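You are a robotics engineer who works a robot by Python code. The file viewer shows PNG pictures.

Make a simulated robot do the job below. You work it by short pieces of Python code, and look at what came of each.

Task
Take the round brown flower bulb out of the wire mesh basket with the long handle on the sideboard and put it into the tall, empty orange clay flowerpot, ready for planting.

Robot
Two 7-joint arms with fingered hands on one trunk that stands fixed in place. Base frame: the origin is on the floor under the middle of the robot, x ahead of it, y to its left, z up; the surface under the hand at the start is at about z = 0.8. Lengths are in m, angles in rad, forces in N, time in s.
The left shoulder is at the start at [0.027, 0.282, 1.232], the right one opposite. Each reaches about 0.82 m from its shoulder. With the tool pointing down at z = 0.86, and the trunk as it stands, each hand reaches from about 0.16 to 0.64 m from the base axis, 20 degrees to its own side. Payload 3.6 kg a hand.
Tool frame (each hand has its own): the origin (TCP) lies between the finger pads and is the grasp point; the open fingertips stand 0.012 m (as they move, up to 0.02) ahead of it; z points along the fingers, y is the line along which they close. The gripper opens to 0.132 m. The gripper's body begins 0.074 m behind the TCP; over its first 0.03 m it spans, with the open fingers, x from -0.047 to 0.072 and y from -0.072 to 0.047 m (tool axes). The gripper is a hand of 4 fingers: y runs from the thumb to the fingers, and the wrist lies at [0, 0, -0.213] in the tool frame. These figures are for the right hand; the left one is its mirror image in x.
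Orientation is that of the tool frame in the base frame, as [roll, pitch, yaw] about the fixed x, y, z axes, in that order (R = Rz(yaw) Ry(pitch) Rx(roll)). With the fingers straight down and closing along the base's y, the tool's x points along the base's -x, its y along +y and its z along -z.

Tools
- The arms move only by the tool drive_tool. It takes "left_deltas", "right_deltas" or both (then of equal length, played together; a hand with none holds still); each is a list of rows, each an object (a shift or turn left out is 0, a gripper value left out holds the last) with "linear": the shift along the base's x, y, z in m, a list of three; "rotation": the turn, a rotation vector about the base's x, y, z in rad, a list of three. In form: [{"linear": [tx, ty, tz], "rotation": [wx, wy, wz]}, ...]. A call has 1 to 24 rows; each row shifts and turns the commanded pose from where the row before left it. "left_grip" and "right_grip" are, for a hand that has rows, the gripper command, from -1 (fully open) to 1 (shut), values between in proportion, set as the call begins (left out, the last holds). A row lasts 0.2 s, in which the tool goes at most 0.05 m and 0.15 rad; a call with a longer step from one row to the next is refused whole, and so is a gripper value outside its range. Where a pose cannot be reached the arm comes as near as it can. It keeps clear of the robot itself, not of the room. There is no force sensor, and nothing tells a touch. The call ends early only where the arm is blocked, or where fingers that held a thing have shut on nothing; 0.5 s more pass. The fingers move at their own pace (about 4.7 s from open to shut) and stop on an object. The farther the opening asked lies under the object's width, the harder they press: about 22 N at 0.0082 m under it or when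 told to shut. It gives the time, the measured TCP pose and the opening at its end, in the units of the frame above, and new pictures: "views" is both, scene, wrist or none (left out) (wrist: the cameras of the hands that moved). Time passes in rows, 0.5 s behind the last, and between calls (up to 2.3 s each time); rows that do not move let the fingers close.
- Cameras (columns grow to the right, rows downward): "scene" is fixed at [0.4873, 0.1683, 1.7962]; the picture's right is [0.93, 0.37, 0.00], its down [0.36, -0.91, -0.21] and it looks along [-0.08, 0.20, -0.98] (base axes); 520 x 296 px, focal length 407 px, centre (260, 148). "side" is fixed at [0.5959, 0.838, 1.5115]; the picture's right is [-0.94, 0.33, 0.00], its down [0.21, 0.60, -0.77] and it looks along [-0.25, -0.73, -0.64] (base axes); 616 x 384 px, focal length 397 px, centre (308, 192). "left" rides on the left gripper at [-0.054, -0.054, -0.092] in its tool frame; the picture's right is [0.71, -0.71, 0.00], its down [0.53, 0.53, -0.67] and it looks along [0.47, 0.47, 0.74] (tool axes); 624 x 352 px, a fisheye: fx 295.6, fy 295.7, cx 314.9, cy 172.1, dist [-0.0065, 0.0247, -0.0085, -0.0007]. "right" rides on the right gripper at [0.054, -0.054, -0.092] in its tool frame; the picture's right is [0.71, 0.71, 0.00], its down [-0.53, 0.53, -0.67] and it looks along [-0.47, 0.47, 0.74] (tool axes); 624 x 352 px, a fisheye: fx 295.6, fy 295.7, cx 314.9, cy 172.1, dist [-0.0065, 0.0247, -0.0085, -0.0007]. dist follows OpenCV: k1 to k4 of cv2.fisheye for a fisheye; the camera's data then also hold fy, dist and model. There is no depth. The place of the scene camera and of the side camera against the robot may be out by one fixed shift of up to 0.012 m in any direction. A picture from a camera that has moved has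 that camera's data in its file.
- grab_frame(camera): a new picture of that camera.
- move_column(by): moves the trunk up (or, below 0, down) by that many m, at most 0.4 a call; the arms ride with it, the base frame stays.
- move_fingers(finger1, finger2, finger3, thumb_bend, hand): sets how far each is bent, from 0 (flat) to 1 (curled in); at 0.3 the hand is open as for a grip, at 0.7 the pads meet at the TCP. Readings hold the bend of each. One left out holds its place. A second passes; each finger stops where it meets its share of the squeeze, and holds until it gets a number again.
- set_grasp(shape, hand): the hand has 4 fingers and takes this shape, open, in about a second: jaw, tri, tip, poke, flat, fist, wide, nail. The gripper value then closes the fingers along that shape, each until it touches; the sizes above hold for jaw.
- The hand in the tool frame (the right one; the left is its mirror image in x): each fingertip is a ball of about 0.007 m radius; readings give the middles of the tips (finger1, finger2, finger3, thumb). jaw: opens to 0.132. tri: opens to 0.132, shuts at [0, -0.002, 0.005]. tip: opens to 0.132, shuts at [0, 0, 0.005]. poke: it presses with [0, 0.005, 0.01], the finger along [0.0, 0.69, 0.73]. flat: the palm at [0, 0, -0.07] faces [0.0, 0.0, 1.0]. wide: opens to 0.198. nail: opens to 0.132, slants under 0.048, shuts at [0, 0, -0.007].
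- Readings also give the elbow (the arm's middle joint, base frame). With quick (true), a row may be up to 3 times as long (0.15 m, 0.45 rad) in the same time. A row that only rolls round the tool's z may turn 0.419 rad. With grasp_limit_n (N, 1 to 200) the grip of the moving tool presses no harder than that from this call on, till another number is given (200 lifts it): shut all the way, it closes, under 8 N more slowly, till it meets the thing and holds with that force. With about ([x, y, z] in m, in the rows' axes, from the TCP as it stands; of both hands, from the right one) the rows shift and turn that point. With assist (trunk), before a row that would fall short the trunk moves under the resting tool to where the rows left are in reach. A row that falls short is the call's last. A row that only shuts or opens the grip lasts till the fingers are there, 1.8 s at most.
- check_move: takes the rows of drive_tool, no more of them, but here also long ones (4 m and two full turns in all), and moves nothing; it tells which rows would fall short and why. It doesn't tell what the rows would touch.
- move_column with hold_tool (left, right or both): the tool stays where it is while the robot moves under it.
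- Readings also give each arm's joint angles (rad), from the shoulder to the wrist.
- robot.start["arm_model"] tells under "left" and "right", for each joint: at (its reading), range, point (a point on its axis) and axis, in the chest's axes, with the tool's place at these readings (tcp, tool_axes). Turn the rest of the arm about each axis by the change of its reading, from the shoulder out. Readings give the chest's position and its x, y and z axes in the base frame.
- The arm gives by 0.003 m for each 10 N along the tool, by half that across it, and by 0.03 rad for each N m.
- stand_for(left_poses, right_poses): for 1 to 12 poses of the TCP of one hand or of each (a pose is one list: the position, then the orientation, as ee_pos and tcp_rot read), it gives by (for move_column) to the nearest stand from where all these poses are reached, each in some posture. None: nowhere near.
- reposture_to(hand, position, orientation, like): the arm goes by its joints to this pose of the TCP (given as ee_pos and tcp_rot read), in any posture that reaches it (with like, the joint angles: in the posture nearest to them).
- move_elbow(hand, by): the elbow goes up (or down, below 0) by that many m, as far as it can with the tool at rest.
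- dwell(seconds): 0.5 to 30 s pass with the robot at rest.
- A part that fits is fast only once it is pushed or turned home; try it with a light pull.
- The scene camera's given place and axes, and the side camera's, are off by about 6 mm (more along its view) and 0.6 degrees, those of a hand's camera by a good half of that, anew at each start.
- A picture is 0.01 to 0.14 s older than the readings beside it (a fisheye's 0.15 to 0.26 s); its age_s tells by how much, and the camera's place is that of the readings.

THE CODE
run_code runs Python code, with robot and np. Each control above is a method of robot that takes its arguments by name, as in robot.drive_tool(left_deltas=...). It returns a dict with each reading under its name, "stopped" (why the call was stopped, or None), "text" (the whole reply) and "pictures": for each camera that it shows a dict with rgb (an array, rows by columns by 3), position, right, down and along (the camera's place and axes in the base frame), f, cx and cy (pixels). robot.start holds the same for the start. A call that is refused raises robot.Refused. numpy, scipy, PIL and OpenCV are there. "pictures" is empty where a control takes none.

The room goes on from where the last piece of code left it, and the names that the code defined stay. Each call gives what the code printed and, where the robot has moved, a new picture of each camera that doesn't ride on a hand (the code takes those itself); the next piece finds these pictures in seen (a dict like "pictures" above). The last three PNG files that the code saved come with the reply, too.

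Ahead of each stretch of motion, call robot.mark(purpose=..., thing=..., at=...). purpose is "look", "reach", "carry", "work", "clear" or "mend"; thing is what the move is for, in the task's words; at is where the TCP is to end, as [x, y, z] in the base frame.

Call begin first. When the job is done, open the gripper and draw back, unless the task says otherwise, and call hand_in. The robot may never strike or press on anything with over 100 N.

Request:
begin()

```text
The code runs in /workdir/runs/start0.
time: 0.0
left_ee_pos: [0.2945, 0.4197, 1.2178]
left_tcp_rot: [-3.141, 0.001, 3.141]
left_finger_gap: 0.1319
left_shape: jaw
left_bend: [0.3, 0.3, 0.3, 0.3]
left_fingertips: [[-0.0735, 0.0001, 0.005], [-0.0005, 0.0727, 0.0048], [0.0728, -0.0006, 0.005], [0.0002, -0.0734, 0.0053]]
left_joint angles: [0.243, 2.082, 0.145, 2.049, -0.941, 1.651, -1.014]
left_elbow: [0.0392, 0.5495, 1.3905]
right_ee_pos: [0.417, 0.0363, 1.2377]
right_tcp_rot: [-3.141, 0.0, 3.141]
right_finger_gap: 0.132
right_shape: jaw
right_bend: [0.3, 0.3, 0.3, 0.3]
right_fingertips: [[0.072, 0.0, 0.0052], [-0.0001, 0.0721, 0.005], [-0.0721, 0.0003, 0.0052], [-0.0008, -0.0742, 0.0051]]
right_joint angles: [1.868, 0.304, -0.977, 1.218, 1.745, -1.923, -0.197]
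right_elbow: [0.3323, -0.2211, 1.3463]
trunk travel left (down, up): [-0.507, 0.169]
chest position: [0.0021, 0.0003, 1.2313]
chest axes: [[1.0, -0.0001, -0.0097], [0.0001, 1.0, -0.0001], [0.0097, 0.0001, 1.0]]
at 0 s; pictures: scene, side
```

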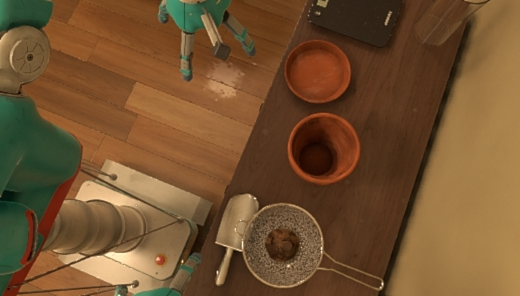

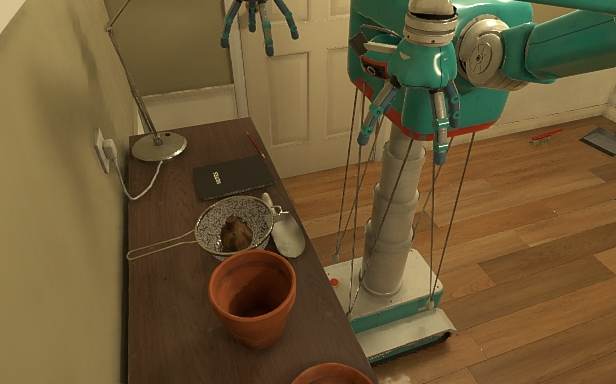

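```python
from PIL import Image
import cv2
print(robot.start.keys())
P=robot.start['pictures']
for k,v in P.items():
    print(k,{a:b for a,b in v.items() if a!='rgb'})
def save(p,name,box=None,s=1):
    im=Image.fromarray(np.asarray(p['rgb']).astype(np.uint8))
    if box: im=im.crop(box)
    im=im.resize((int(im.width*s),int(im.height*s)),Image.BICUBIC); im.save(name)
save(P['scene'],'a.png',(200,90,400,296),5)
save(P['side'],'b.png',(110,170,330,370),5)
r=robot.grab_frame(camera='right')
print({a:b for a,b in r['pictures']['right'].items() if a!='rgb'})
save(r['pictures']['right'],'c.png',None,2)
print(robot.start['arm_model'])
```

```text
dict_keys(['stopped', 'text', 'time', 'left_ee_pos', 'left_tcp_rot', 'left_finger_gap', 'left_shape', 'left_bend', 'left_fingertips', 'left_joint angles', 'left_elbow', 'right_ee_pos', 'right_tcp_rot', 'right_finger_gap', 'right_shape', 'right_bend', 'right_fingertips', 'right_joint angles', 'right_elbow', 'trunk travel left (down, up)', 'chest position', 'chest axes', 'pictures', 'arm_model'])
scene {'position': array([0.4873, 0.1683, 1.7962]), 'right': array([0.9293, 0.3693, 0.    ]), 'down': array([ 0.3609, -0.9082, -0.212 ]), 'along': array([-0.0783,  0.1971, -0.9773]), 'f': 406.6, 'cx': 260.0, 'cy': 148.0, 'age_s': 0.029}
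right {'position': array([ 0.3631, -0.0188,  1.3298]), 'right': array([-0.7062,  0.708 ,  0.0013]), 'down': array([0.5275, 0.5249, 0.668 ]), 'along': array([ 0.4722,  0.4725, -0.7441]), 'f': 295.6, 'cx': 314.9, 'cy': 172.1, 'fy': 295.7, 'dist': array([-0.0065,  0.0247, -0.0085, -0.0007]), 'model': 'fisheye', 'age_s': 0.21}
left {'position': array([0.3494, 0.3654, 1.3116]), 'right': array([-7.079e-01, -7.063e-01,  2.000e-04]), 'down': array([-0.5251,  0.5266,  0.6685]), 'along': array([-0.4723,  0.4732, -0.7437]), 'f': 295.6, 'cx': 314.9, 'cy': 172.1, 'fy': 295.7, 'dist': array([-0.0065,  0.0247, -0.0085, -0.0007]), 'model': 'fisheye', 'age_s': 0.209}
side {'position': array([0.5959, 0.838 , 1.5115]), 'right': array([-0.9441,  0.3297,  0.    ]), 'down': array([ 0.2096,  0.6003, -0.7718]), 'along': array([-0.2545, -0.7287, -0.6358]), 'f': 396.7, 'cx': 308.0, 'cy': 192.0, 'age_s': 0.024}
{'position': array([ 0.3631, -0.0188,  1.3298]), 'right': array([-0.7062,  0.708 ,  0.0013]), 'down': array([0.5275, 0.5249, 0.668 ]), 'along': array([ 0.4722,  0.4725, -0.7441]), 'f': 295.6, 'cx': 314.9, 'cy': 172.1, 'fy': 295.7, 'dist': array([-0.0065,  0.0247, -0.0085, -0.0007]), 'model': 'fisheye', 'age_s': 0.21}
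{'left': {'at': [0.2433, 2.08288, 0.14573, 2.04971, -0.94056, 1.65108, -1.01369], 'range': [[-1.15192, 2.96706], [-0.40143, 2.56563], [-2.56563, 2.56563], [0.03491, 2.51327], [-2.86234, 2.86234], [-2.00713, 2.00713], [-3.00197, 3.00197]], 'point': [[0.0191, 0.2145, 0.0015], [0.024, 0.2824, 0.0021], [0.0192, 0.3641, 0.0474], [0.035, 0.5508, 0.1634], [0.124, 0.5229, 0.1887], [0.2896, 0.4197, 0.206], [0.2901, 0.4197, 0.151]], 'axis': [[0.0002, -0.9553, -0.2956], [0.9704, -0.0712, 0.2309], [0.0511, -0.8735, -0.4841], [0.3745, 0.4661, -0.8016], [-0.8452, 0.5271, -0.0883], [0.5288, 0.8487, 0.0054], [-0.0097, -0.0003, 1.0]], 'slides': [False, False, False, False, False, False, False], 'tcp': [0.2916, 0.4198, -0.0068], 'tool_axes': [[-1.0, 0.0002, -0.0097], [0.0002, 1.0, 0.0003], [0.0097, 0.0003, -1.0]]}, 'right': {'at': [1.86733, 0.30439, -0.97738, 1.21824, 1.74498, -1.9237, -0.19652], 'range': [[-1.15192, 2.96706], [-0.40143, 2.56563], [-2.56563, 2.56563], [0.03491, 2.51327], [-2.86234, 2.86234], [-2.00713, 2.00713], [-3.00197, 3.00197]], 'point': [[0.0191, -0.2147, 0.0015], [0.0383, -0.275, 0.0263], [0.1278, -0.2673, 0.0526], [0.332, -0.2217, 0.1218], [0.3763, -0.1442, 0.1588], [0.4115, 0.0361, 0.2268], [0.4121, 0.0361, 0.1719]], 'axis': [[-0.0002, -0.9554, 0.2955], [0.2928, -0.2826, -0.9135], [0.9562, 0.0822, 0.2811], [-0.2452, -0.3001, 0.9219], [0.1798, 0.9203, 0.3474], [0.9807, -0.1952, 0.0094], [0.0096, 0.0001, -1.0]], 'slides': [False, False, False, False, False, False, False], 'tcp': [0.4136, 0.0361, 0.014], 'tool_axes': [[-1.0, -0.0001, -0.0096], [-0.0001, 1.0, 0.0001], [0.0096, 0.0001, -1.0]]}}
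at 0 s; pictures: a.png, b.png, c.png
```

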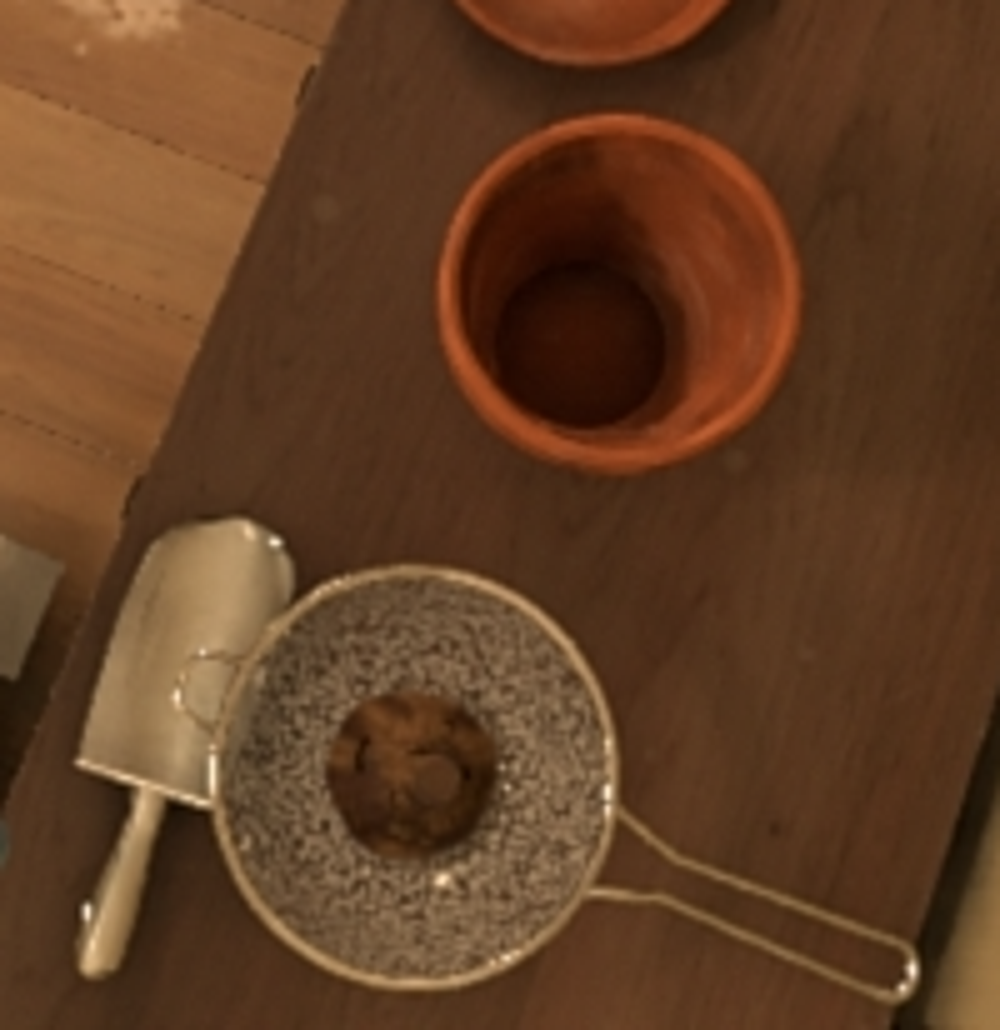

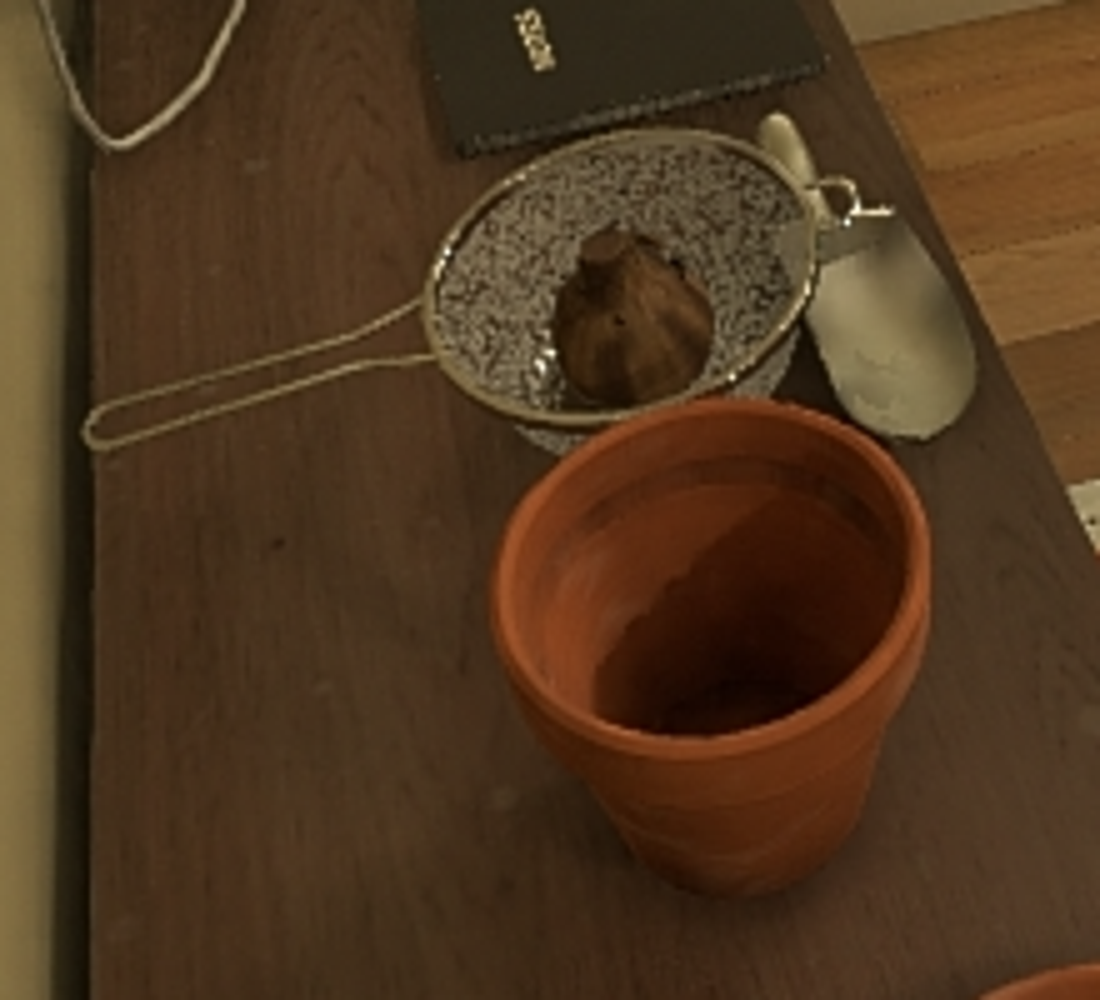

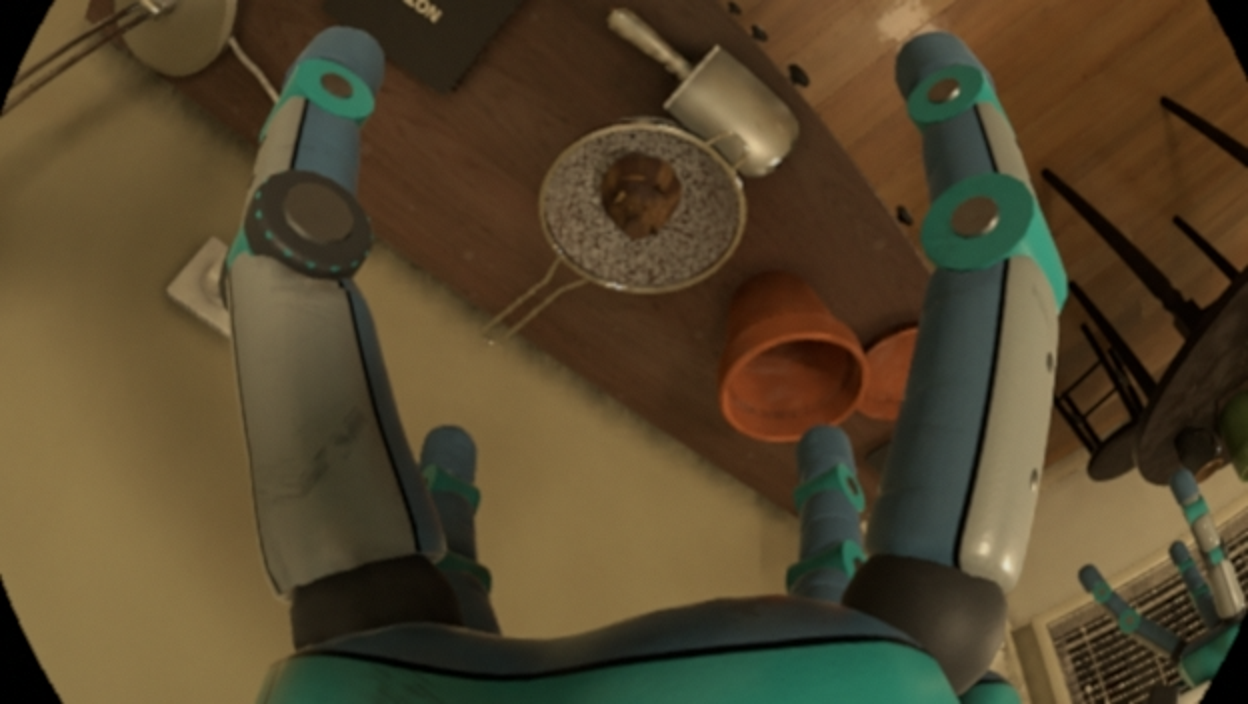

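```python
def ray(p,u,v):
    x=(u-p['cx'])/p['f']; y=(v-p['cy'])/p.get('fy',p['f'])
    if p.get('model')=='fisheye':
        td=np.hypot(x,y); k=p['dist']; t=td
        for _ in range(20):
            t=t-(t*(1+k[0]*t**2+k[1]*t**4+k[2]*t**6+k[3]*t**8)-td)/(1+3*k[0]*t**2+5*k[1]*t**4+7*k[2]*t**6+9*k[3]*t**8)
        d=np.array([x/td*np.sin(t),y/td*np.sin(t),np.cos(t)]) if td>1e-9 else np.array([0,0,1.])
    else: d=np.array([x,y,1.])
    d=d[0]*np.array(p['right'])+d[1]*np.array(p['down'])+d[2]*np.array(p['along'])
    return np.array(p['position']),d/np.linalg.norm(d)
def proj(p,X):
    X=np.atleast_2d(X)-p['position']
    x=X@p['right'];y=X@p['down'];z=X@p['along']
    if p.get('model')=='fisheye':
        r=np.hypot(x,y);t=np.arctan2(r,z);k=p['dist']
        td=t*(1+k[0]*t**2+k[1]*t**4+k[2]*t**6+k[3]*t**8)
        return np.c_[p['cx']+p['f']*td*x/r,p['cy']+p['fy']*td*y/r]
    return np.c_[p['cx']+p['f']*x/z,p['cy']+p['f']*y/z]
def tri(*rs):
    A=np.zeros((3,3));b=np.zeros(3)
    for o,d in rs:
        M=np.eye(3)-np.outer(d,d);A+=M;b+=M@o
    X=np.linalg.solve(A,b)
    return X.round(4),[round(float(np.linalg.norm(np.cross(X-o,d))),4) for o,d in rs]
def atz(p,u,v,z):
    o,d=ray(p,u,v);return (o+d*(z-o[2])/d[2]).round(4)
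S,D,R,L=P['scene'],P['side'],P['right'],P['left']
sa=lambda u,v:(200+u/5,90+v/5)
sb=lambda u,v:(110+u/5,170+v/5)
print('bulb',tri(ray(S,*sa(412,773)),ray(D,*sb(633,328)),ray(R,320.5,97)))
print('bulb tip',tri(ray(S,*sa(438,778)),ray(D,*sb(603,246))))
print('handle end',tri(ray(S,*sa(915,975)),ray(D,*sb(88,432))))
print('pot rim c',tri(ray(S,*sa(620,292)),ray(D,*sb(712,575)),ray(R,397,192.5)))
print('scoop corner',tri(ray(S,*sa(78,763)),ray(D,*sb(892,212)),ray(R,359,23.5)))
print('book corner',tri(ray(D,*sb(462,150)),ray(R,225,45)))
save(R,'a.png',(230,0,470,240),5)
save(L,'b.png',None,2)
```

```text
bulb (array([0.5385, 0.1684, 0.8409]), [0.0036, 0.0017, 0.0038])
bulb tip (array([0.5479, 0.1721, 0.9018]), [0.0015, 0.0015])
handle end (array([0.7753, 0.1708, 0.8618]), [0.001, 0.001])
pot rim c (array([0.544 , 0.3908, 0.9319]), [0.0044, 0.0022, 0.0045])
scoop corner (array([0.395 , 0.1159, 0.8272]), [0.0021, 0.0017, 0.0032])
book corner (array([ 0.5932, -0.0272,  0.8081]), [0.0044, 0.0044])
at 0 s; pictures: a.png, b.png
```

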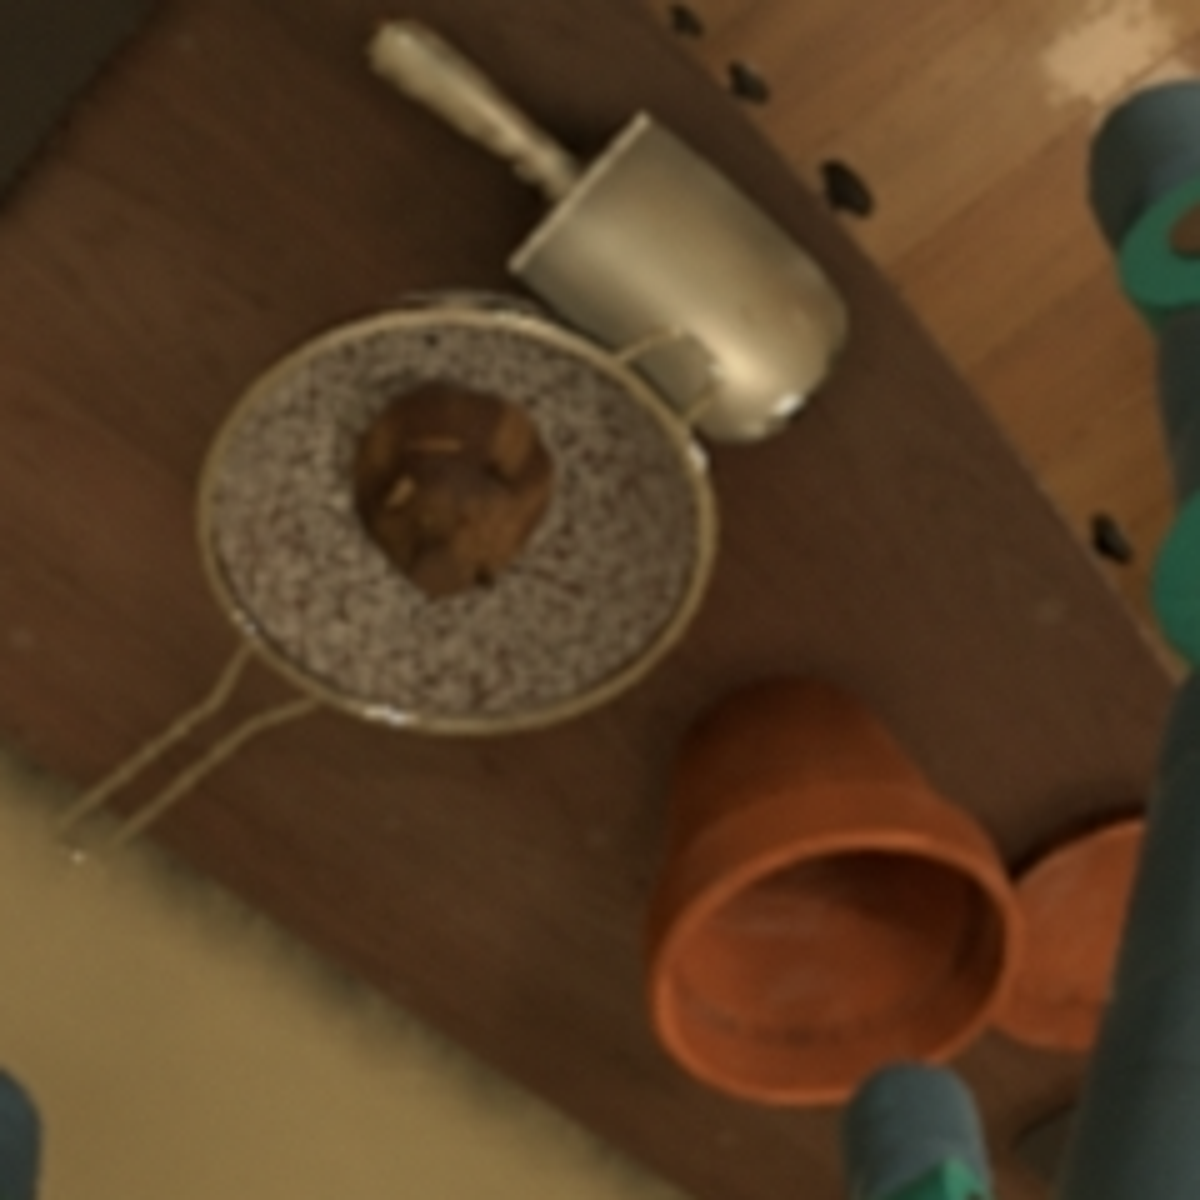

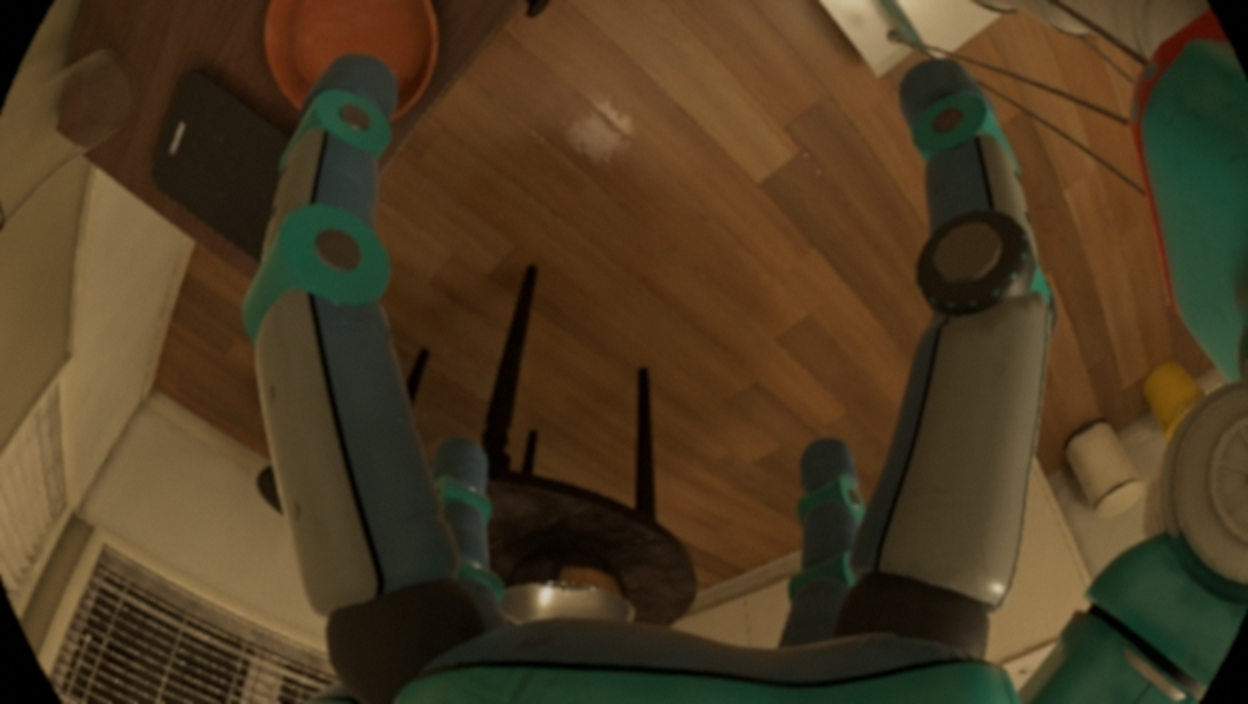

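```python
from scipy.optimize import least_squares
from scipy.spatial.transform import Rotation as Rot
sr=lambda u,v:(230+u/5,v/5)
def fitc(obs,x0,tilt=False):
    def res(x):
        c=x[:3];r=x[3]
        n=np.array([x[4],x[5],1.]) if tilt else np.array([0,0,1.]);n/=np.linalg.norm(n)
        out=[]
        for p,pts in obs:
            for uv in pts:
                o,d=ray(p,*uv);X=o+d*((c-o)@n)/(d@n);out.append(np.linalg.norm(X-c)-r)
        return out
    s=least_squares(res,list(x0)+([0,0] if tilt else []));return s.x.round(4),np.std(s.fun).round(4)
potS=[sa(*q) for q in [(437,295),(802,295),(615,112),(620,473),(490,165),(748,165),(745,420),(492,420)]]
potD=[sb(*q) for q in [(492,600),(930,540),(725,396),(690,757),(560,464),(860,437),(545,706),(860,683)]]
potR=[sr(*q) for q in [(652,990),(1022,935),(870,829),(805,1103),(730,868),(700,1072),(975,858),(985,1022)]]
for o in ([(S,potS),(D,potD),(R,potR)],[(S,potS),(D,potD)],[(S,potS),(R,potR)],[(D,potD),(R,potR)]):
    print('pot',fitc(o,[.54,.39,.93,.07]))
stS=[sa(*q) for q in [(211,775),(620,780),(410,564),(420,991),(270,625),(560,630),(563,925),(272,930)]]
stD=[sb(*q) for q in [(422,310),(820,240),(665,128),(575,424),(500,187),(775,160),(465,390),(760,365)]]
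stR=[sr(*q) for q in [(198,510),(717,530),(450,308),(470,735),(270,372),(640,375),(645,675),(280,678)]]
for o in ([(S,stS),(D,stD),(R,stR)],[(S,stS),(D,stD)],[(S,stS),(R,stR)],[(D,stD),(R,stR)]):
    print('str',fitc(o,[.54,.17,.88,.09],True))
print('pot floor',[atz(S,*sa(*q),0.81) for q in [(497,345),(666,345),(582,260),(582,428)]])
print('pot foot',[atz(D,*sb(*q),0.80) for q in [(735,897),(640,855),(845,835)]], atz(R,*sr(790,680),0.8))
print('bulb S',[atz(S,*sa(*q),0.845) for q in [(328,773),(496,773),(412,690),(412,857)]])
for p,a,b in [(D,sb(553,335),sb(714,325)),(R,sr(353,480),sr(555,480)),(S,sa(328,773),sa(496,773))]:
    o,d1=ray(p,*a);_,d2=ray(p,*b);print(np.arccos(d1@d2)*np.linalg.norm(o-np.array([.5385,.168,.845])))
print(tri(ray(S,*sa(412,773)),ray(D,*sb(633,332)),ray(R,*sr(454,480))))
print(tri(ray(S,*sa(412,773)),ray(D,*sb(633,332))))
save(D,'a.png',(205,195,275,265),14)
save(D,'b.png',(330,0,500,180),6)
save(S,'c.png',(140,0,280,100),8)
```

```text
pot (array([0.5429, 0.3898, 0.9392, 0.0776]), np.float64(0.003))
pot (array([0.5449, 0.3913, 0.9443, 0.0774]), np.float64(0.0018))
pot (array([0.5448, 0.3958, 0.9314, 0.079 ]), np.float64(0.0023))
pot (array([0.5413, 0.3883, 0.9392, 0.0769]), np.float64(0.0021))
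str (array([0.5383, 0.1692, 0.8821, 0.0907, 0.1052, 0.0297]), np.float64(0.0021))
str (array([0.5398, 0.1706, 0.8848, 0.0904, 0.1026, 0.0259]), np.float64(0.0013))
str (array([0.5404, 0.1715, 0.873 , 0.0918, 0.1016, 0.0172]), np.float64(0.0015))
str (array([0.5368, 0.1686, 0.8821, 0.0906, 0.1026, 0.0301]), np.float64(0.0014))
pot floor [array([0.5089, 0.3773, 0.81  ]), array([0.5864, 0.4081, 0.81  ]), array([0.5331, 0.4333, 0.81  ]), array([0.562 , 0.3539, 0.81  ])]
pot foot [array([0.5582, 0.4355, 0.8   ]), array([0.5888, 0.4065, 0.8   ]), array([0.5115, 0.4246, 0.8   ])] [0.5083 0.3567 0.8   ]
bulb S [array([0.506 , 0.1557, 0.845 ]), array([0.5771, 0.184 , 0.845 ]), array([0.5283, 0.2045, 0.845 ]), array([0.5548, 0.1354, 0.845 ])]
0.07404304120931297
0.07414572683381766
0.07632296991574944
(array([0.5384, 0.1684, 0.8379]), [0.0039, 0.002, 0.0045])
(array([0.5405, 0.17  , 0.8425]), [0.0012, 0.0012])
at 0 s; pictures: a.png, b.png, c.png
```

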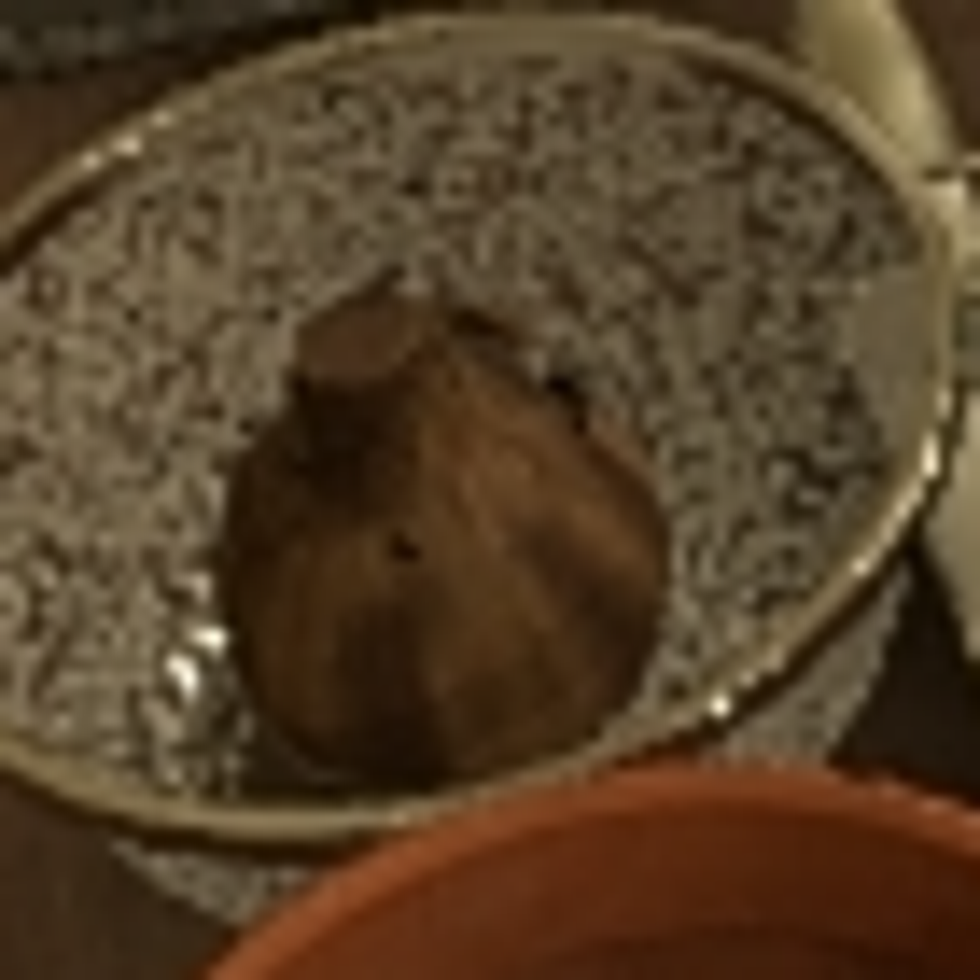

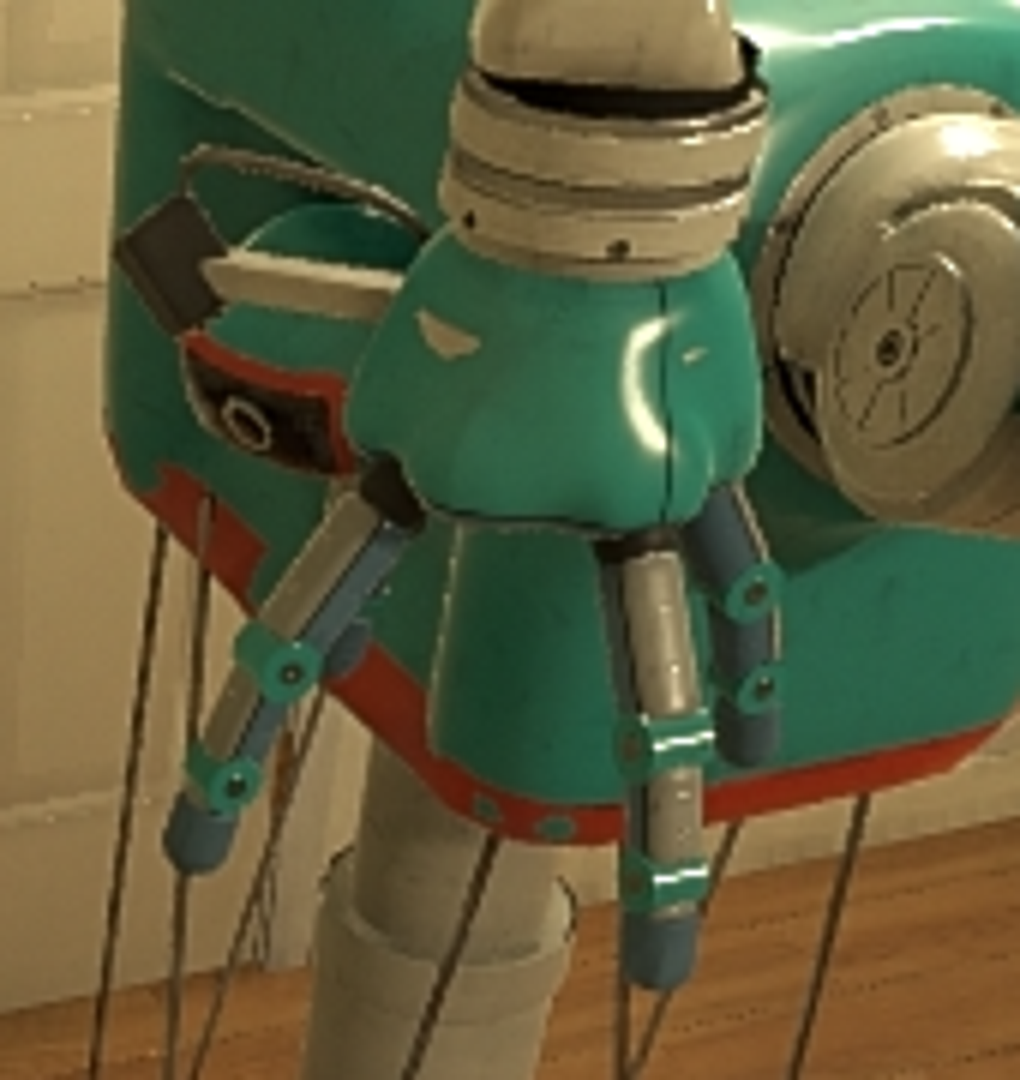

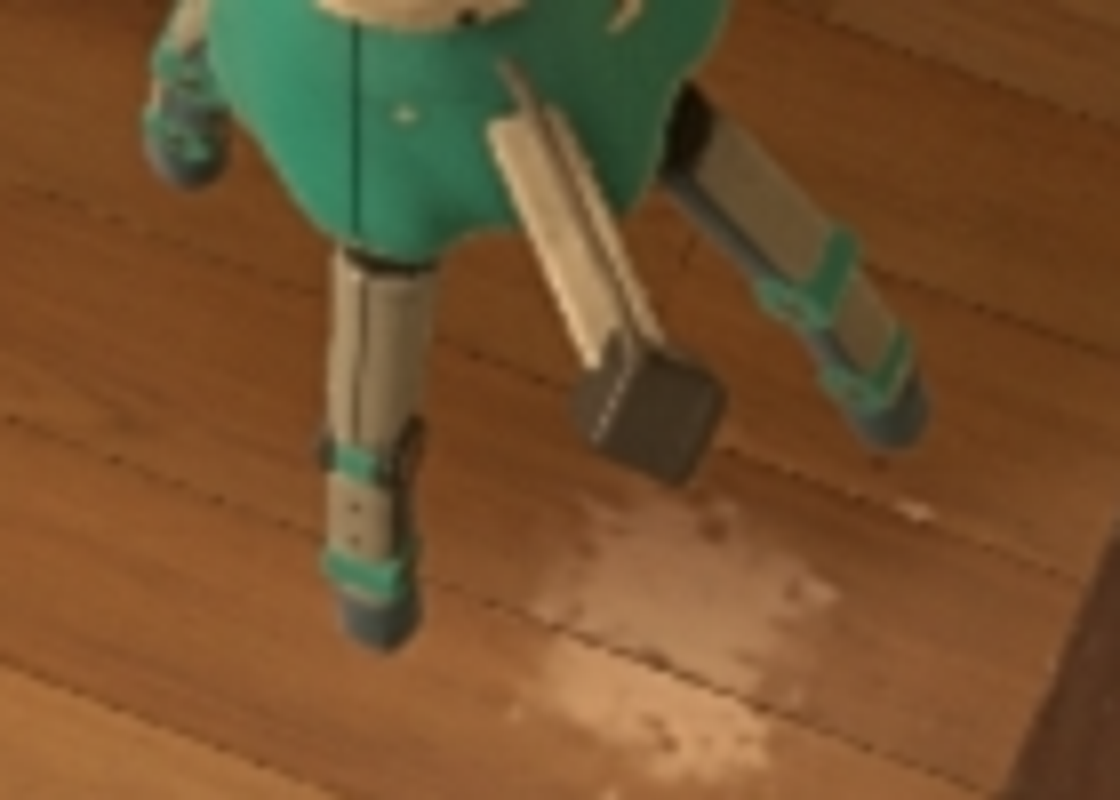

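```python
def Rm(st,h='left'): return Rot.from_euler('xyz',st[h+'_tcp_rot'])
def bez(pts,t):
    pts=[np.array(p,float) for p in pts]
    while len(pts)>1: pts=[a*(1-t)+b*t for a,b in zip(pts[:-1],pts[1:])]
    return pts[0]
def rows(pts,n,rv=(0,0,0),ease=0.7,rspan=(0,1)):
    T=np.linspace(0,1,400);C=np.array([bez(pts,t) for t in T]);s=np.r_[0,np.cumsum(np.linalg.norm(np.diff(C,axis=0),axis=1))]
    u=np.linspace(0,1,n+1);u=u-ease*np.sin(2*np.pi*u)/(2*np.pi)
    Q=np.array([np.interp(u*s[-1],s,C[:,i]) for i in range(3)]).T
    w=np.clip((u-rspan[0])/(rspan[1]-rspan[0]),0,1)
    return [{'linear':(Q[i+1]-Q[i]).tolist(),'rotation':(np.array(rv)*(w[i+1]-w[i])).tolist()} for i in range(n)],Q
def show(st):
    for k in ['stopped','time','left_ee_pos','left_tcp_rot','left_finger_gap','left_bend','left_fingertips','left_joint angles','left_elbow','right_ee_pos']: print(k,st.get(k))
ax=np.array([0.11,0.03,1]);ax/=np.linalg.norm(ax)
B=np.array([0.5385,0.1684,0.84])
pre=B+0.1*ax
p0=np.array(robot.start['left_ee_pos'])
rv=np.cross([0,0,1],ax)
rw,Q=rows([p0,pre+0.14*ax,pre],17,rv,ease=0.6)
print(Q.round(3),max(np.linalg.norm(r['linear']) for r in rw))
c=robot.check_move(left_deltas=rw+[{'linear':(-0.09*ax).tolist()},{'linear':[0,0,0.17]},{'linear':[0.004,0.22,0],'rotation':(-rv).tolist()},{'linear':[0,0,-0.16]}])
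print(c['text'])
```

```text
[[0.294 0.42  1.218]
 [0.303 0.412 1.214]
 [0.312 0.404 1.209]
 [0.324 0.393 1.202]
 [0.34  0.378 1.193]
 [0.36  0.36  1.181]
 [0.384 0.338 1.167]
 [0.411 0.314 1.149]
 [0.439 0.287 1.128]
 [0.467 0.261 1.105]
 [0.492 0.237 1.08 ]
 [0.514 0.215 1.054]
 [0.53  0.198 1.027]
 [0.541 0.186 1.003]
 [0.547 0.178 0.982]
 [0.55  0.174 0.964]
 [0.55  0.172 0.951]
 [0.549 0.171 0.939]] 0.04465225206940311
left hand would fall short: row 8, 9, 10, 11, 12, 13, 14, 15, 16, 17, 18, 19, 20, 21 (row 8: joint 1, 2 at its end (1 is at the shoulder); short by 0.012 m and 0.0 rad; another posture of the arm reaches the last pose; with assist the robot looks for a place from which the rows are in reach)
left fingertips at the last pose, as now bent (base frame): [[0.616, 0.389, 0.857], [0.543, 0.462, 0.857], [0.47, 0.389, 0.857], [0.543, 0.316, 0.857]]
at 0 s; pictures: scene, side
```

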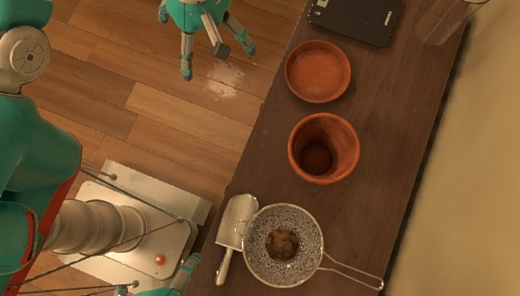

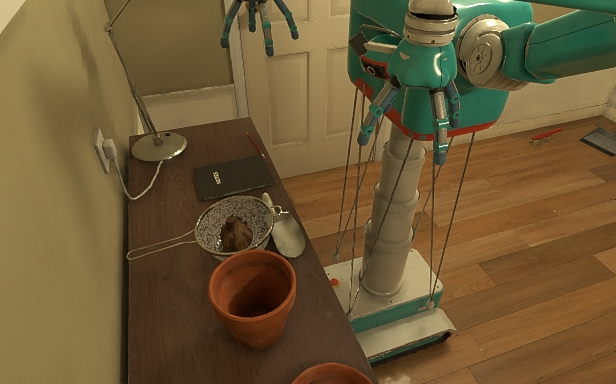

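```python
AM=robot.start['arm_model']
cp=np.array(robot.start['chest position']);CA=np.array(robot.start['chest axes']).T
def fk(q,h='left'):
    m=AM[h];Rr=np.eye(3);t=np.zeros(3);pts=[]
    for i in range(7):
        p=np.array(m['point'][i]);a=np.array(m['axis'][i]);a=a/np.linalg.norm(a)
        pts.append(cp+CA@(Rr@p+t))
        Ri=Rot.from_rotvec(a*(q[i]-m['at'][i])).as_matrix()
        t=t+Rr@(p-Ri@p);Rr=Rr@Ri
    return cp+CA@(Rr@np.array(m['tcp'])+t),CA@Rr@np.array(m['tool_axes']).T,np.array(pts)
q0=np.array(AM['left']['at']);rg=np.array(AM['left']['range'])
print(fk(q0)[0])
def ik(p,Rt,qs,qref,w=0.003):
    def res(q):
        x,Rq,_=fk(q);return np.r_[x-p,0.3*Rot.from_matrix(Rq@Rt.T).as_rotvec(),w*(q-qref)]
    s=least_squares(res,np.clip(qs,rg[:,0]+.06,rg[:,1]-.06),bounds=(rg[:,0]+.05,rg[:,1]-.05));return s.x,np.linalg.norm(s.fun[:6])
Rdown=np.diag([-1.,1,-1])
rng=np.random.default_rng(0)
for yaw in [0,-0.78,-1.57,0.78]:
    Rt=Rot.from_rotvec(rv).as_matrix()@Rot.from_rotvec([0,0,yaw]).as_matrix()@Rdown
    sols=[]
    for k in range(14):
        q,e=ik(pre,Rt,q0 if k==0 else rng.uniform(rg[:,0],rg[:,1]),q0)
        if e<0.003 and not any(np.linalg.norm(q-s)<0.2 for s in sols): sols.append(q)
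    for q in sorted(sols,key=lambda q:np.linalg.norm(q-q0)): print(yaw,q.round(2),np.linalg.norm(q-q0).round(2),fk(q)[2][3].round(2))
# straight path tracked
q=q0.copy()
for i,p in enumerate(Q):
    q,e=ik(p,Rot.from_rotvec(rv*i/17).as_matrix()@Rdown,q,q,0.01);print(i,q.round(2),round(e,4),fk(q)[2][3].round(2))
```

```text
[0.29367602 0.42007016 1.2216295 ]
0 [ 1.16  0.47 -0.91  1.04 -1.91  1.69 -0.88] 2.56 [0.33 0.34 1.15]
0 [ 1.18 -0.35  0.96  1.03  2.33  1.89 -1.77] 4.45 [0.29 0.14 1.11]
0 [ 1.73 -0.35  2.18  1.04 -1.67 -1.41  1.21] 5.31 [0.3  0.11 1.23]
-0.78 [ 1.18  0.48 -0.95  1.04 -1.87  1.67 -1.65] 2.63 [0.33 0.34 1.15]
-0.78 [ 1.73 -0.35  2.18  1.03  1.47  1.41 -2.71] 4.7 [0.3  0.11 1.23]
-0.78 [ 1.    0.21 -0.31  1.02  0.6  -1.96  1.27] 5.09 [0.31 0.29 1.09]
-1.57 [ 1.19  0.49 -0.98  1.04 -1.85  1.65 -2.44] 2.93 [0.33 0.34 1.16]
-1.57 [ 1.    0.21 -0.31  1.02  0.6  -1.96  0.48] 4.79 [0.31 0.29 1.09]
-1.57 [ 1.73 -0.35  2.18  1.04 -1.67 -1.41 -0.36] 4.86 [0.3  0.11 1.23]
-1.57 [ 1.73 -0.35  2.19  1.04  1.47  1.41  2.78] 5.79 [0.3  0.11 1.23]
0.78 [ 1.15  0.45 -0.87  1.04 -1.95  1.71 -0.11] 2.71 [0.33 0.34 1.14]
0.78 [ 1.73 -0.35  2.18  1.03  1.47  1.41 -1.15] 4.38 [0.3  0.11 1.23]
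0.78 [ 1.73 -0.35  2.18  1.04 -1.67 -1.41  1.99] 5.68 [0.3  0.11 1.23]
0.78 [ 1.66  0.53 -2.    1.04  2.21 -1.14  2.95] 6.59 [0.35 0.31 1.28]
0 [ 0.23  2.08  0.14  2.06 -0.95  1.64 -1.01] 0.0 [0.04 0.55 1.39]
1 [ 0.11  2.16  0.2   2.04 -0.91  1.56 -1.04] 0.0003 [0.04 0.54 1.41]
2 [ 0.    2.23  0.25  2.02 -0.87  1.48 -1.07] 0.0002 [0.05 0.52 1.43]
3 [-0.11  2.31  0.31  1.99 -0.83  1.41 -1.09] 0.0002 [0.06 0.51 1.45]
4 [-0.23  2.4   0.37  1.96 -0.78  1.34 -1.1 ] 0.0002 [0.08 0.49 1.46]
5 [-0.36  2.49  0.43  1.91 -0.73  1.26 -1.12] 0.0001 [0.11 0.47 1.47]
6 [-0.57  2.52  0.64  1.83 -0.78  1.26 -1.05] 0.0005 [0.14 0.46 1.45]
7 [-0.91  2.52  1.01  1.74 -0.93  1.34 -0.93] 0.0014 [0.18 0.47 1.42]
8 [-1.1   2.52  1.22  1.72 -1.03  1.34 -0.86] 0.0241 [0.2  0.48 1.39]
9 [-1.1   2.52  1.18  1.76 -1.04  1.22 -0.84] 0.0591 [0.2  0.48 1.39]
10 [-1.1   2.52  1.14  1.79 -1.06  1.12 -0.83] 0.0934 [0.2  0.48 1.39]
11 [-1.1   2.52  1.1   1.83 -1.07  1.02 -0.82] 0.125 [0.2  0.48 1.39]
12 [-1.1   2.52  1.06  1.85 -1.08  0.94 -0.82] 0.1523 [0.2  0.48 1.39]
13 [-1.1   2.52  1.02  1.88 -1.09  0.87 -0.81] 0.174 [0.2  0.48 1.39]
14 [-1.1   2.52  0.99  1.9  -1.1   0.82 -0.81] 0.1899 [0.2  0.48 1.39]
15 [-1.1   2.52  0.96  1.91 -1.11  0.79 -0.8 ] 0.2008 [0.2  0.48 1.39]
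16 [-1.1   2.52  0.94  1.92 -1.11  0.76 -0.8 ] 0.2083 [0.2  0.48 1.39]
17 [-1.1   2.52  0.93  1.93 -1.11  0.74 -0.8 ] 0.2138 [0.2  0.48 1.39]
at 0 s; pictures: none, as the robot has not moved
```

```python
Rg=Rot.from_rotvec(rv).as_matrix()@Rdown
rp=fk(np.array(AM['right']['at']),'right')
for ref in ([1.16,.47,-.91,1.04,-1.91,1.69,-.88],[1.35,.57,-1.3,1.04,-1.55,1.5,-.8]):
    qg,e=ik(pre,Rg,np.array(ref),np.array(ref))
    print('goal',qg.round(2),e)
    for t in np.linspace(0,1,11):
        x,Rq,pts=fk(q0+(qg-q0)*t);print(x.round(3),Rq[:,2].round(2),pts[3].round(2),pts[5].round(2))
    q=qg
    for p,Rt in [(B,Rg),(B+[0,0,.17],Rdown),([.543,.39,1.01],Rdown),([.543,.39,.86],Rdown)]:
        q,e=ik(np.array(p),Rt,q,q);print('  ',q.round(2),round(e,4),fk(q)[2][3].round(2))
```

```text
goal [ 1.16  0.47 -0.91  1.03 -1.91  1.69 -0.88] 7.067813398146935e-07
[0.294 0.42  1.222] [ 0.  0. -1.] [0.04 0.55 1.39] [0.29 0.42 1.43]
[0.326 0.445 1.207] [ 0.07 -0.11 -0.99] [0.05 0.57 1.35] [0.31 0.47 1.42]
[0.359 0.461 1.182] [ 0.11 -0.2  -0.97] [0.07 0.58 1.31] [0.34 0.5  1.39]
[0.393 0.465 1.148] [ 0.12 -0.27 -0.96] [0.1  0.59 1.26] [0.37 0.52 1.35]
[0.428 0.455 1.109] [ 0.1  -0.33 -0.94] [0.14 0.58 1.22] [0.41 0.52 1.31]
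[0.461 0.429 1.068] [ 0.06 -0.36 -0.93] [0.17 0.56 1.19] [0.45 0.5  1.27]
[0.491 0.39  1.03 ] [ 0.01 -0.36 -0.93] [0.21 0.53 1.17] [0.49 0.47 1.23]
[0.515 0.34  0.997] [-0.05 -0.33 -0.94] [0.25 0.49 1.15] [0.53 0.41 1.2 ]
[0.533 0.284 0.97 ] [-0.1  -0.26 -0.96] [0.29 0.45 1.14] [0.55 0.34 1.17]
[0.544 0.227 0.951] [-0.12 -0.16 -0.98] [0.31 0.39 1.14] [0.57 0.26 1.16]
[0.549 0.171 0.939] [-0.11 -0.03 -0.99] [0.33 0.34 1.15] [0.57 0.18 1.15]
   [ 1.05  0.37 -0.97  0.89 -1.98  1.5  -0.95] 0.0 [0.32 0.32 1.11]
   [ 1.2   0.57 -0.87  1.31 -1.91  1.78 -0.71] 0.0 [0.33 0.37 1.17]
   [ 1.04  0.97 -0.77  1.28 -1.83  1.72 -1.14] 0.0 [0.27 0.48 1.19]
   [ 0.88  0.82 -0.85  1.09 -1.95  1.44 -1.23] 0.0 [0.27 0.46 1.12]
goal [ 1.33  0.56 -1.31  1.04 -1.56  1.48 -0.85] 2.7716164812563454e-06
[0.294 0.42  1.222] [ 0.  0. -1.] [0.04 0.55 1.39] [0.29 0.42 1.43]
[0.324 0.44  1.203] [ 0.05 -0.14 -0.99] [0.05 0.57 1.35] [0.31 0.47 1.41]
[0.357 0.45  1.175] [ 0.08 -0.26 -0.96] [0.07 0.58 1.31] [0.34 0.5  1.38]
[0.391 0.446 1.14 ] [ 0.07 -0.35 -0.93] [0.1  0.59 1.27] [0.38 0.52 1.34]
[0.425 0.429 1.101] [ 0.05 -0.41 -0.91] [0.14 0.58 1.24] [0.41 0.52 1.29]
[0.457 0.397 1.061] [ 0.   -0.44 -0.9 ] [0.18 0.56 1.21] [0.46 0.49 1.25]
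[0.484 0.355 1.025] [-0.06 -0.44 -0.9 ] [0.22 0.53 1.19] [0.5  0.45 1.22]
[0.506 0.307 0.993] [-0.11 -0.39 -0.91] [0.26 0.49 1.18] [0.53 0.39 1.19]
[0.523 0.257 0.967] [-0.15 -0.3  -0.94] [0.29 0.45 1.18] [0.55 0.32 1.17]
[0.536 0.212 0.949] [-0.15 -0.18 -0.97] [0.32 0.4  1.19] [0.57 0.25 1.16]
[0.549 0.171 0.939] [-0.11 -0.03 -0.99] [0.34 0.35 1.2 ] [0.57 0.18 1.15]
   [ 1.2   0.44 -1.36  0.9  -1.63  1.32 -0.91] 0.0 [0.33 0.33 1.14]
   [ 1.42  0.69 -1.28  1.32 -1.59  1.52 -0.66] 0.0 [0.34 0.38 1.24]
   [ 1.28  1.09 -1.25  1.29 -1.53  1.48 -1.12] 0.0 [0.27 0.49 1.25]
   [ 1.08  0.91 -1.31  1.09 -1.63  1.23 -1.18] 0.0 [0.28 0.47 1.17]
at 0 s; pictures: none, as the robot has not moved
```

```python
pre2=B+0.19*ax
ref=np.array([1.38,.66,-1.2,1.3,-1.65,1.65,-.7])
qg,e=ik(pre2,Rg,ref,ref);print(qg.round(2),e)
for t in np.linspace(0,1,11):
    x,Rq,pts=fk(q0+(qg-q0)*t);print(x.round(3),Rq[:,2].round(2),pts[3].round(2),pts[5].round(2))
robot.mark(purpose='reach',thing='flower bulb',at=(B+0.012*ax).tolist())
st=robot.reposture_to(hand='left',position=pre2.tolist(),orientation=Rot.from_matrix(Rg).as_euler('xyz').tolist(),like=qg.tolist())
show(st)
L1=robot.grab_frame(camera='left')['pictures']['left'];save(L1,'a.png',None,2)
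```

```text
[ 1.42  0.59 -1.15  1.04 -1.57  1.67 -0.85] 3.433252676067127e-05
[0.294 0.42  1.222] [ 0.  0. -1.] [0.04 0.55 1.39] [0.29 0.42 1.43]
[0.323 0.44  1.21 ] [ 0.06 -0.13 -0.99] [0.05 0.57 1.35] [0.31 0.47 1.42]
[0.354 0.451 1.19 ] [ 0.08 -0.24 -0.97] [0.07 0.58 1.31] [0.34 0.5  1.4 ]
[0.387 0.449 1.163] [ 0.09 -0.32 -0.94] [0.1  0.58 1.28] [0.37 0.52 1.36]
[0.422 0.434 1.133] [ 0.06 -0.39 -0.92] [0.14 0.58 1.25] [0.41 0.52 1.33]
[0.456 0.405 1.104] [ 0.02 -0.42 -0.91] [0.18 0.56 1.22] [0.45 0.49 1.3 ]
[0.487 0.364 1.077] [-0.04 -0.42 -0.91] [0.22 0.53 1.21] [0.49 0.45 1.27]
[0.512 0.317 1.056] [-0.09 -0.38 -0.92] [0.26 0.49 1.2 ] [0.53 0.4  1.25]
[0.532 0.267 1.04 ] [-0.13 -0.3  -0.95] [0.3  0.45 1.21] [0.56 0.33 1.24]
[0.547 0.219 1.031] [-0.14 -0.18 -0.97] [0.33 0.4  1.22] [0.58 0.26 1.24]
[0.559 0.174 1.029] [-0.11 -0.03 -0.99] [0.35 0.35 1.23] [0.58 0.18 1.24]
stopped None
time 4.1
left_ee_pos [0.5579, 0.1746, 1.0286]
left_tcp_rot [-3.112, -0.109, 3.138]
left_finger_gap 0.1319
left_bend [0.3, 0.3, 0.3, 0.3]
left_fingertips [[-0.0735, 0.0001, 0.005], [-0.0005, 0.0727, 0.0048], [0.0728, -0.0006, 0.005], [0.0002, -0.0734, 0.0053]]
left_joint angles [1.426, 0.597, -1.159, 1.054, -1.562, 1.676, -0.841]
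left_elbow [0.3438, 0.3496, 1.23]
right_ee_pos [0.4174, 0.0363, 1.2376]
at 4 s; pictures: scene, side, a.png
```

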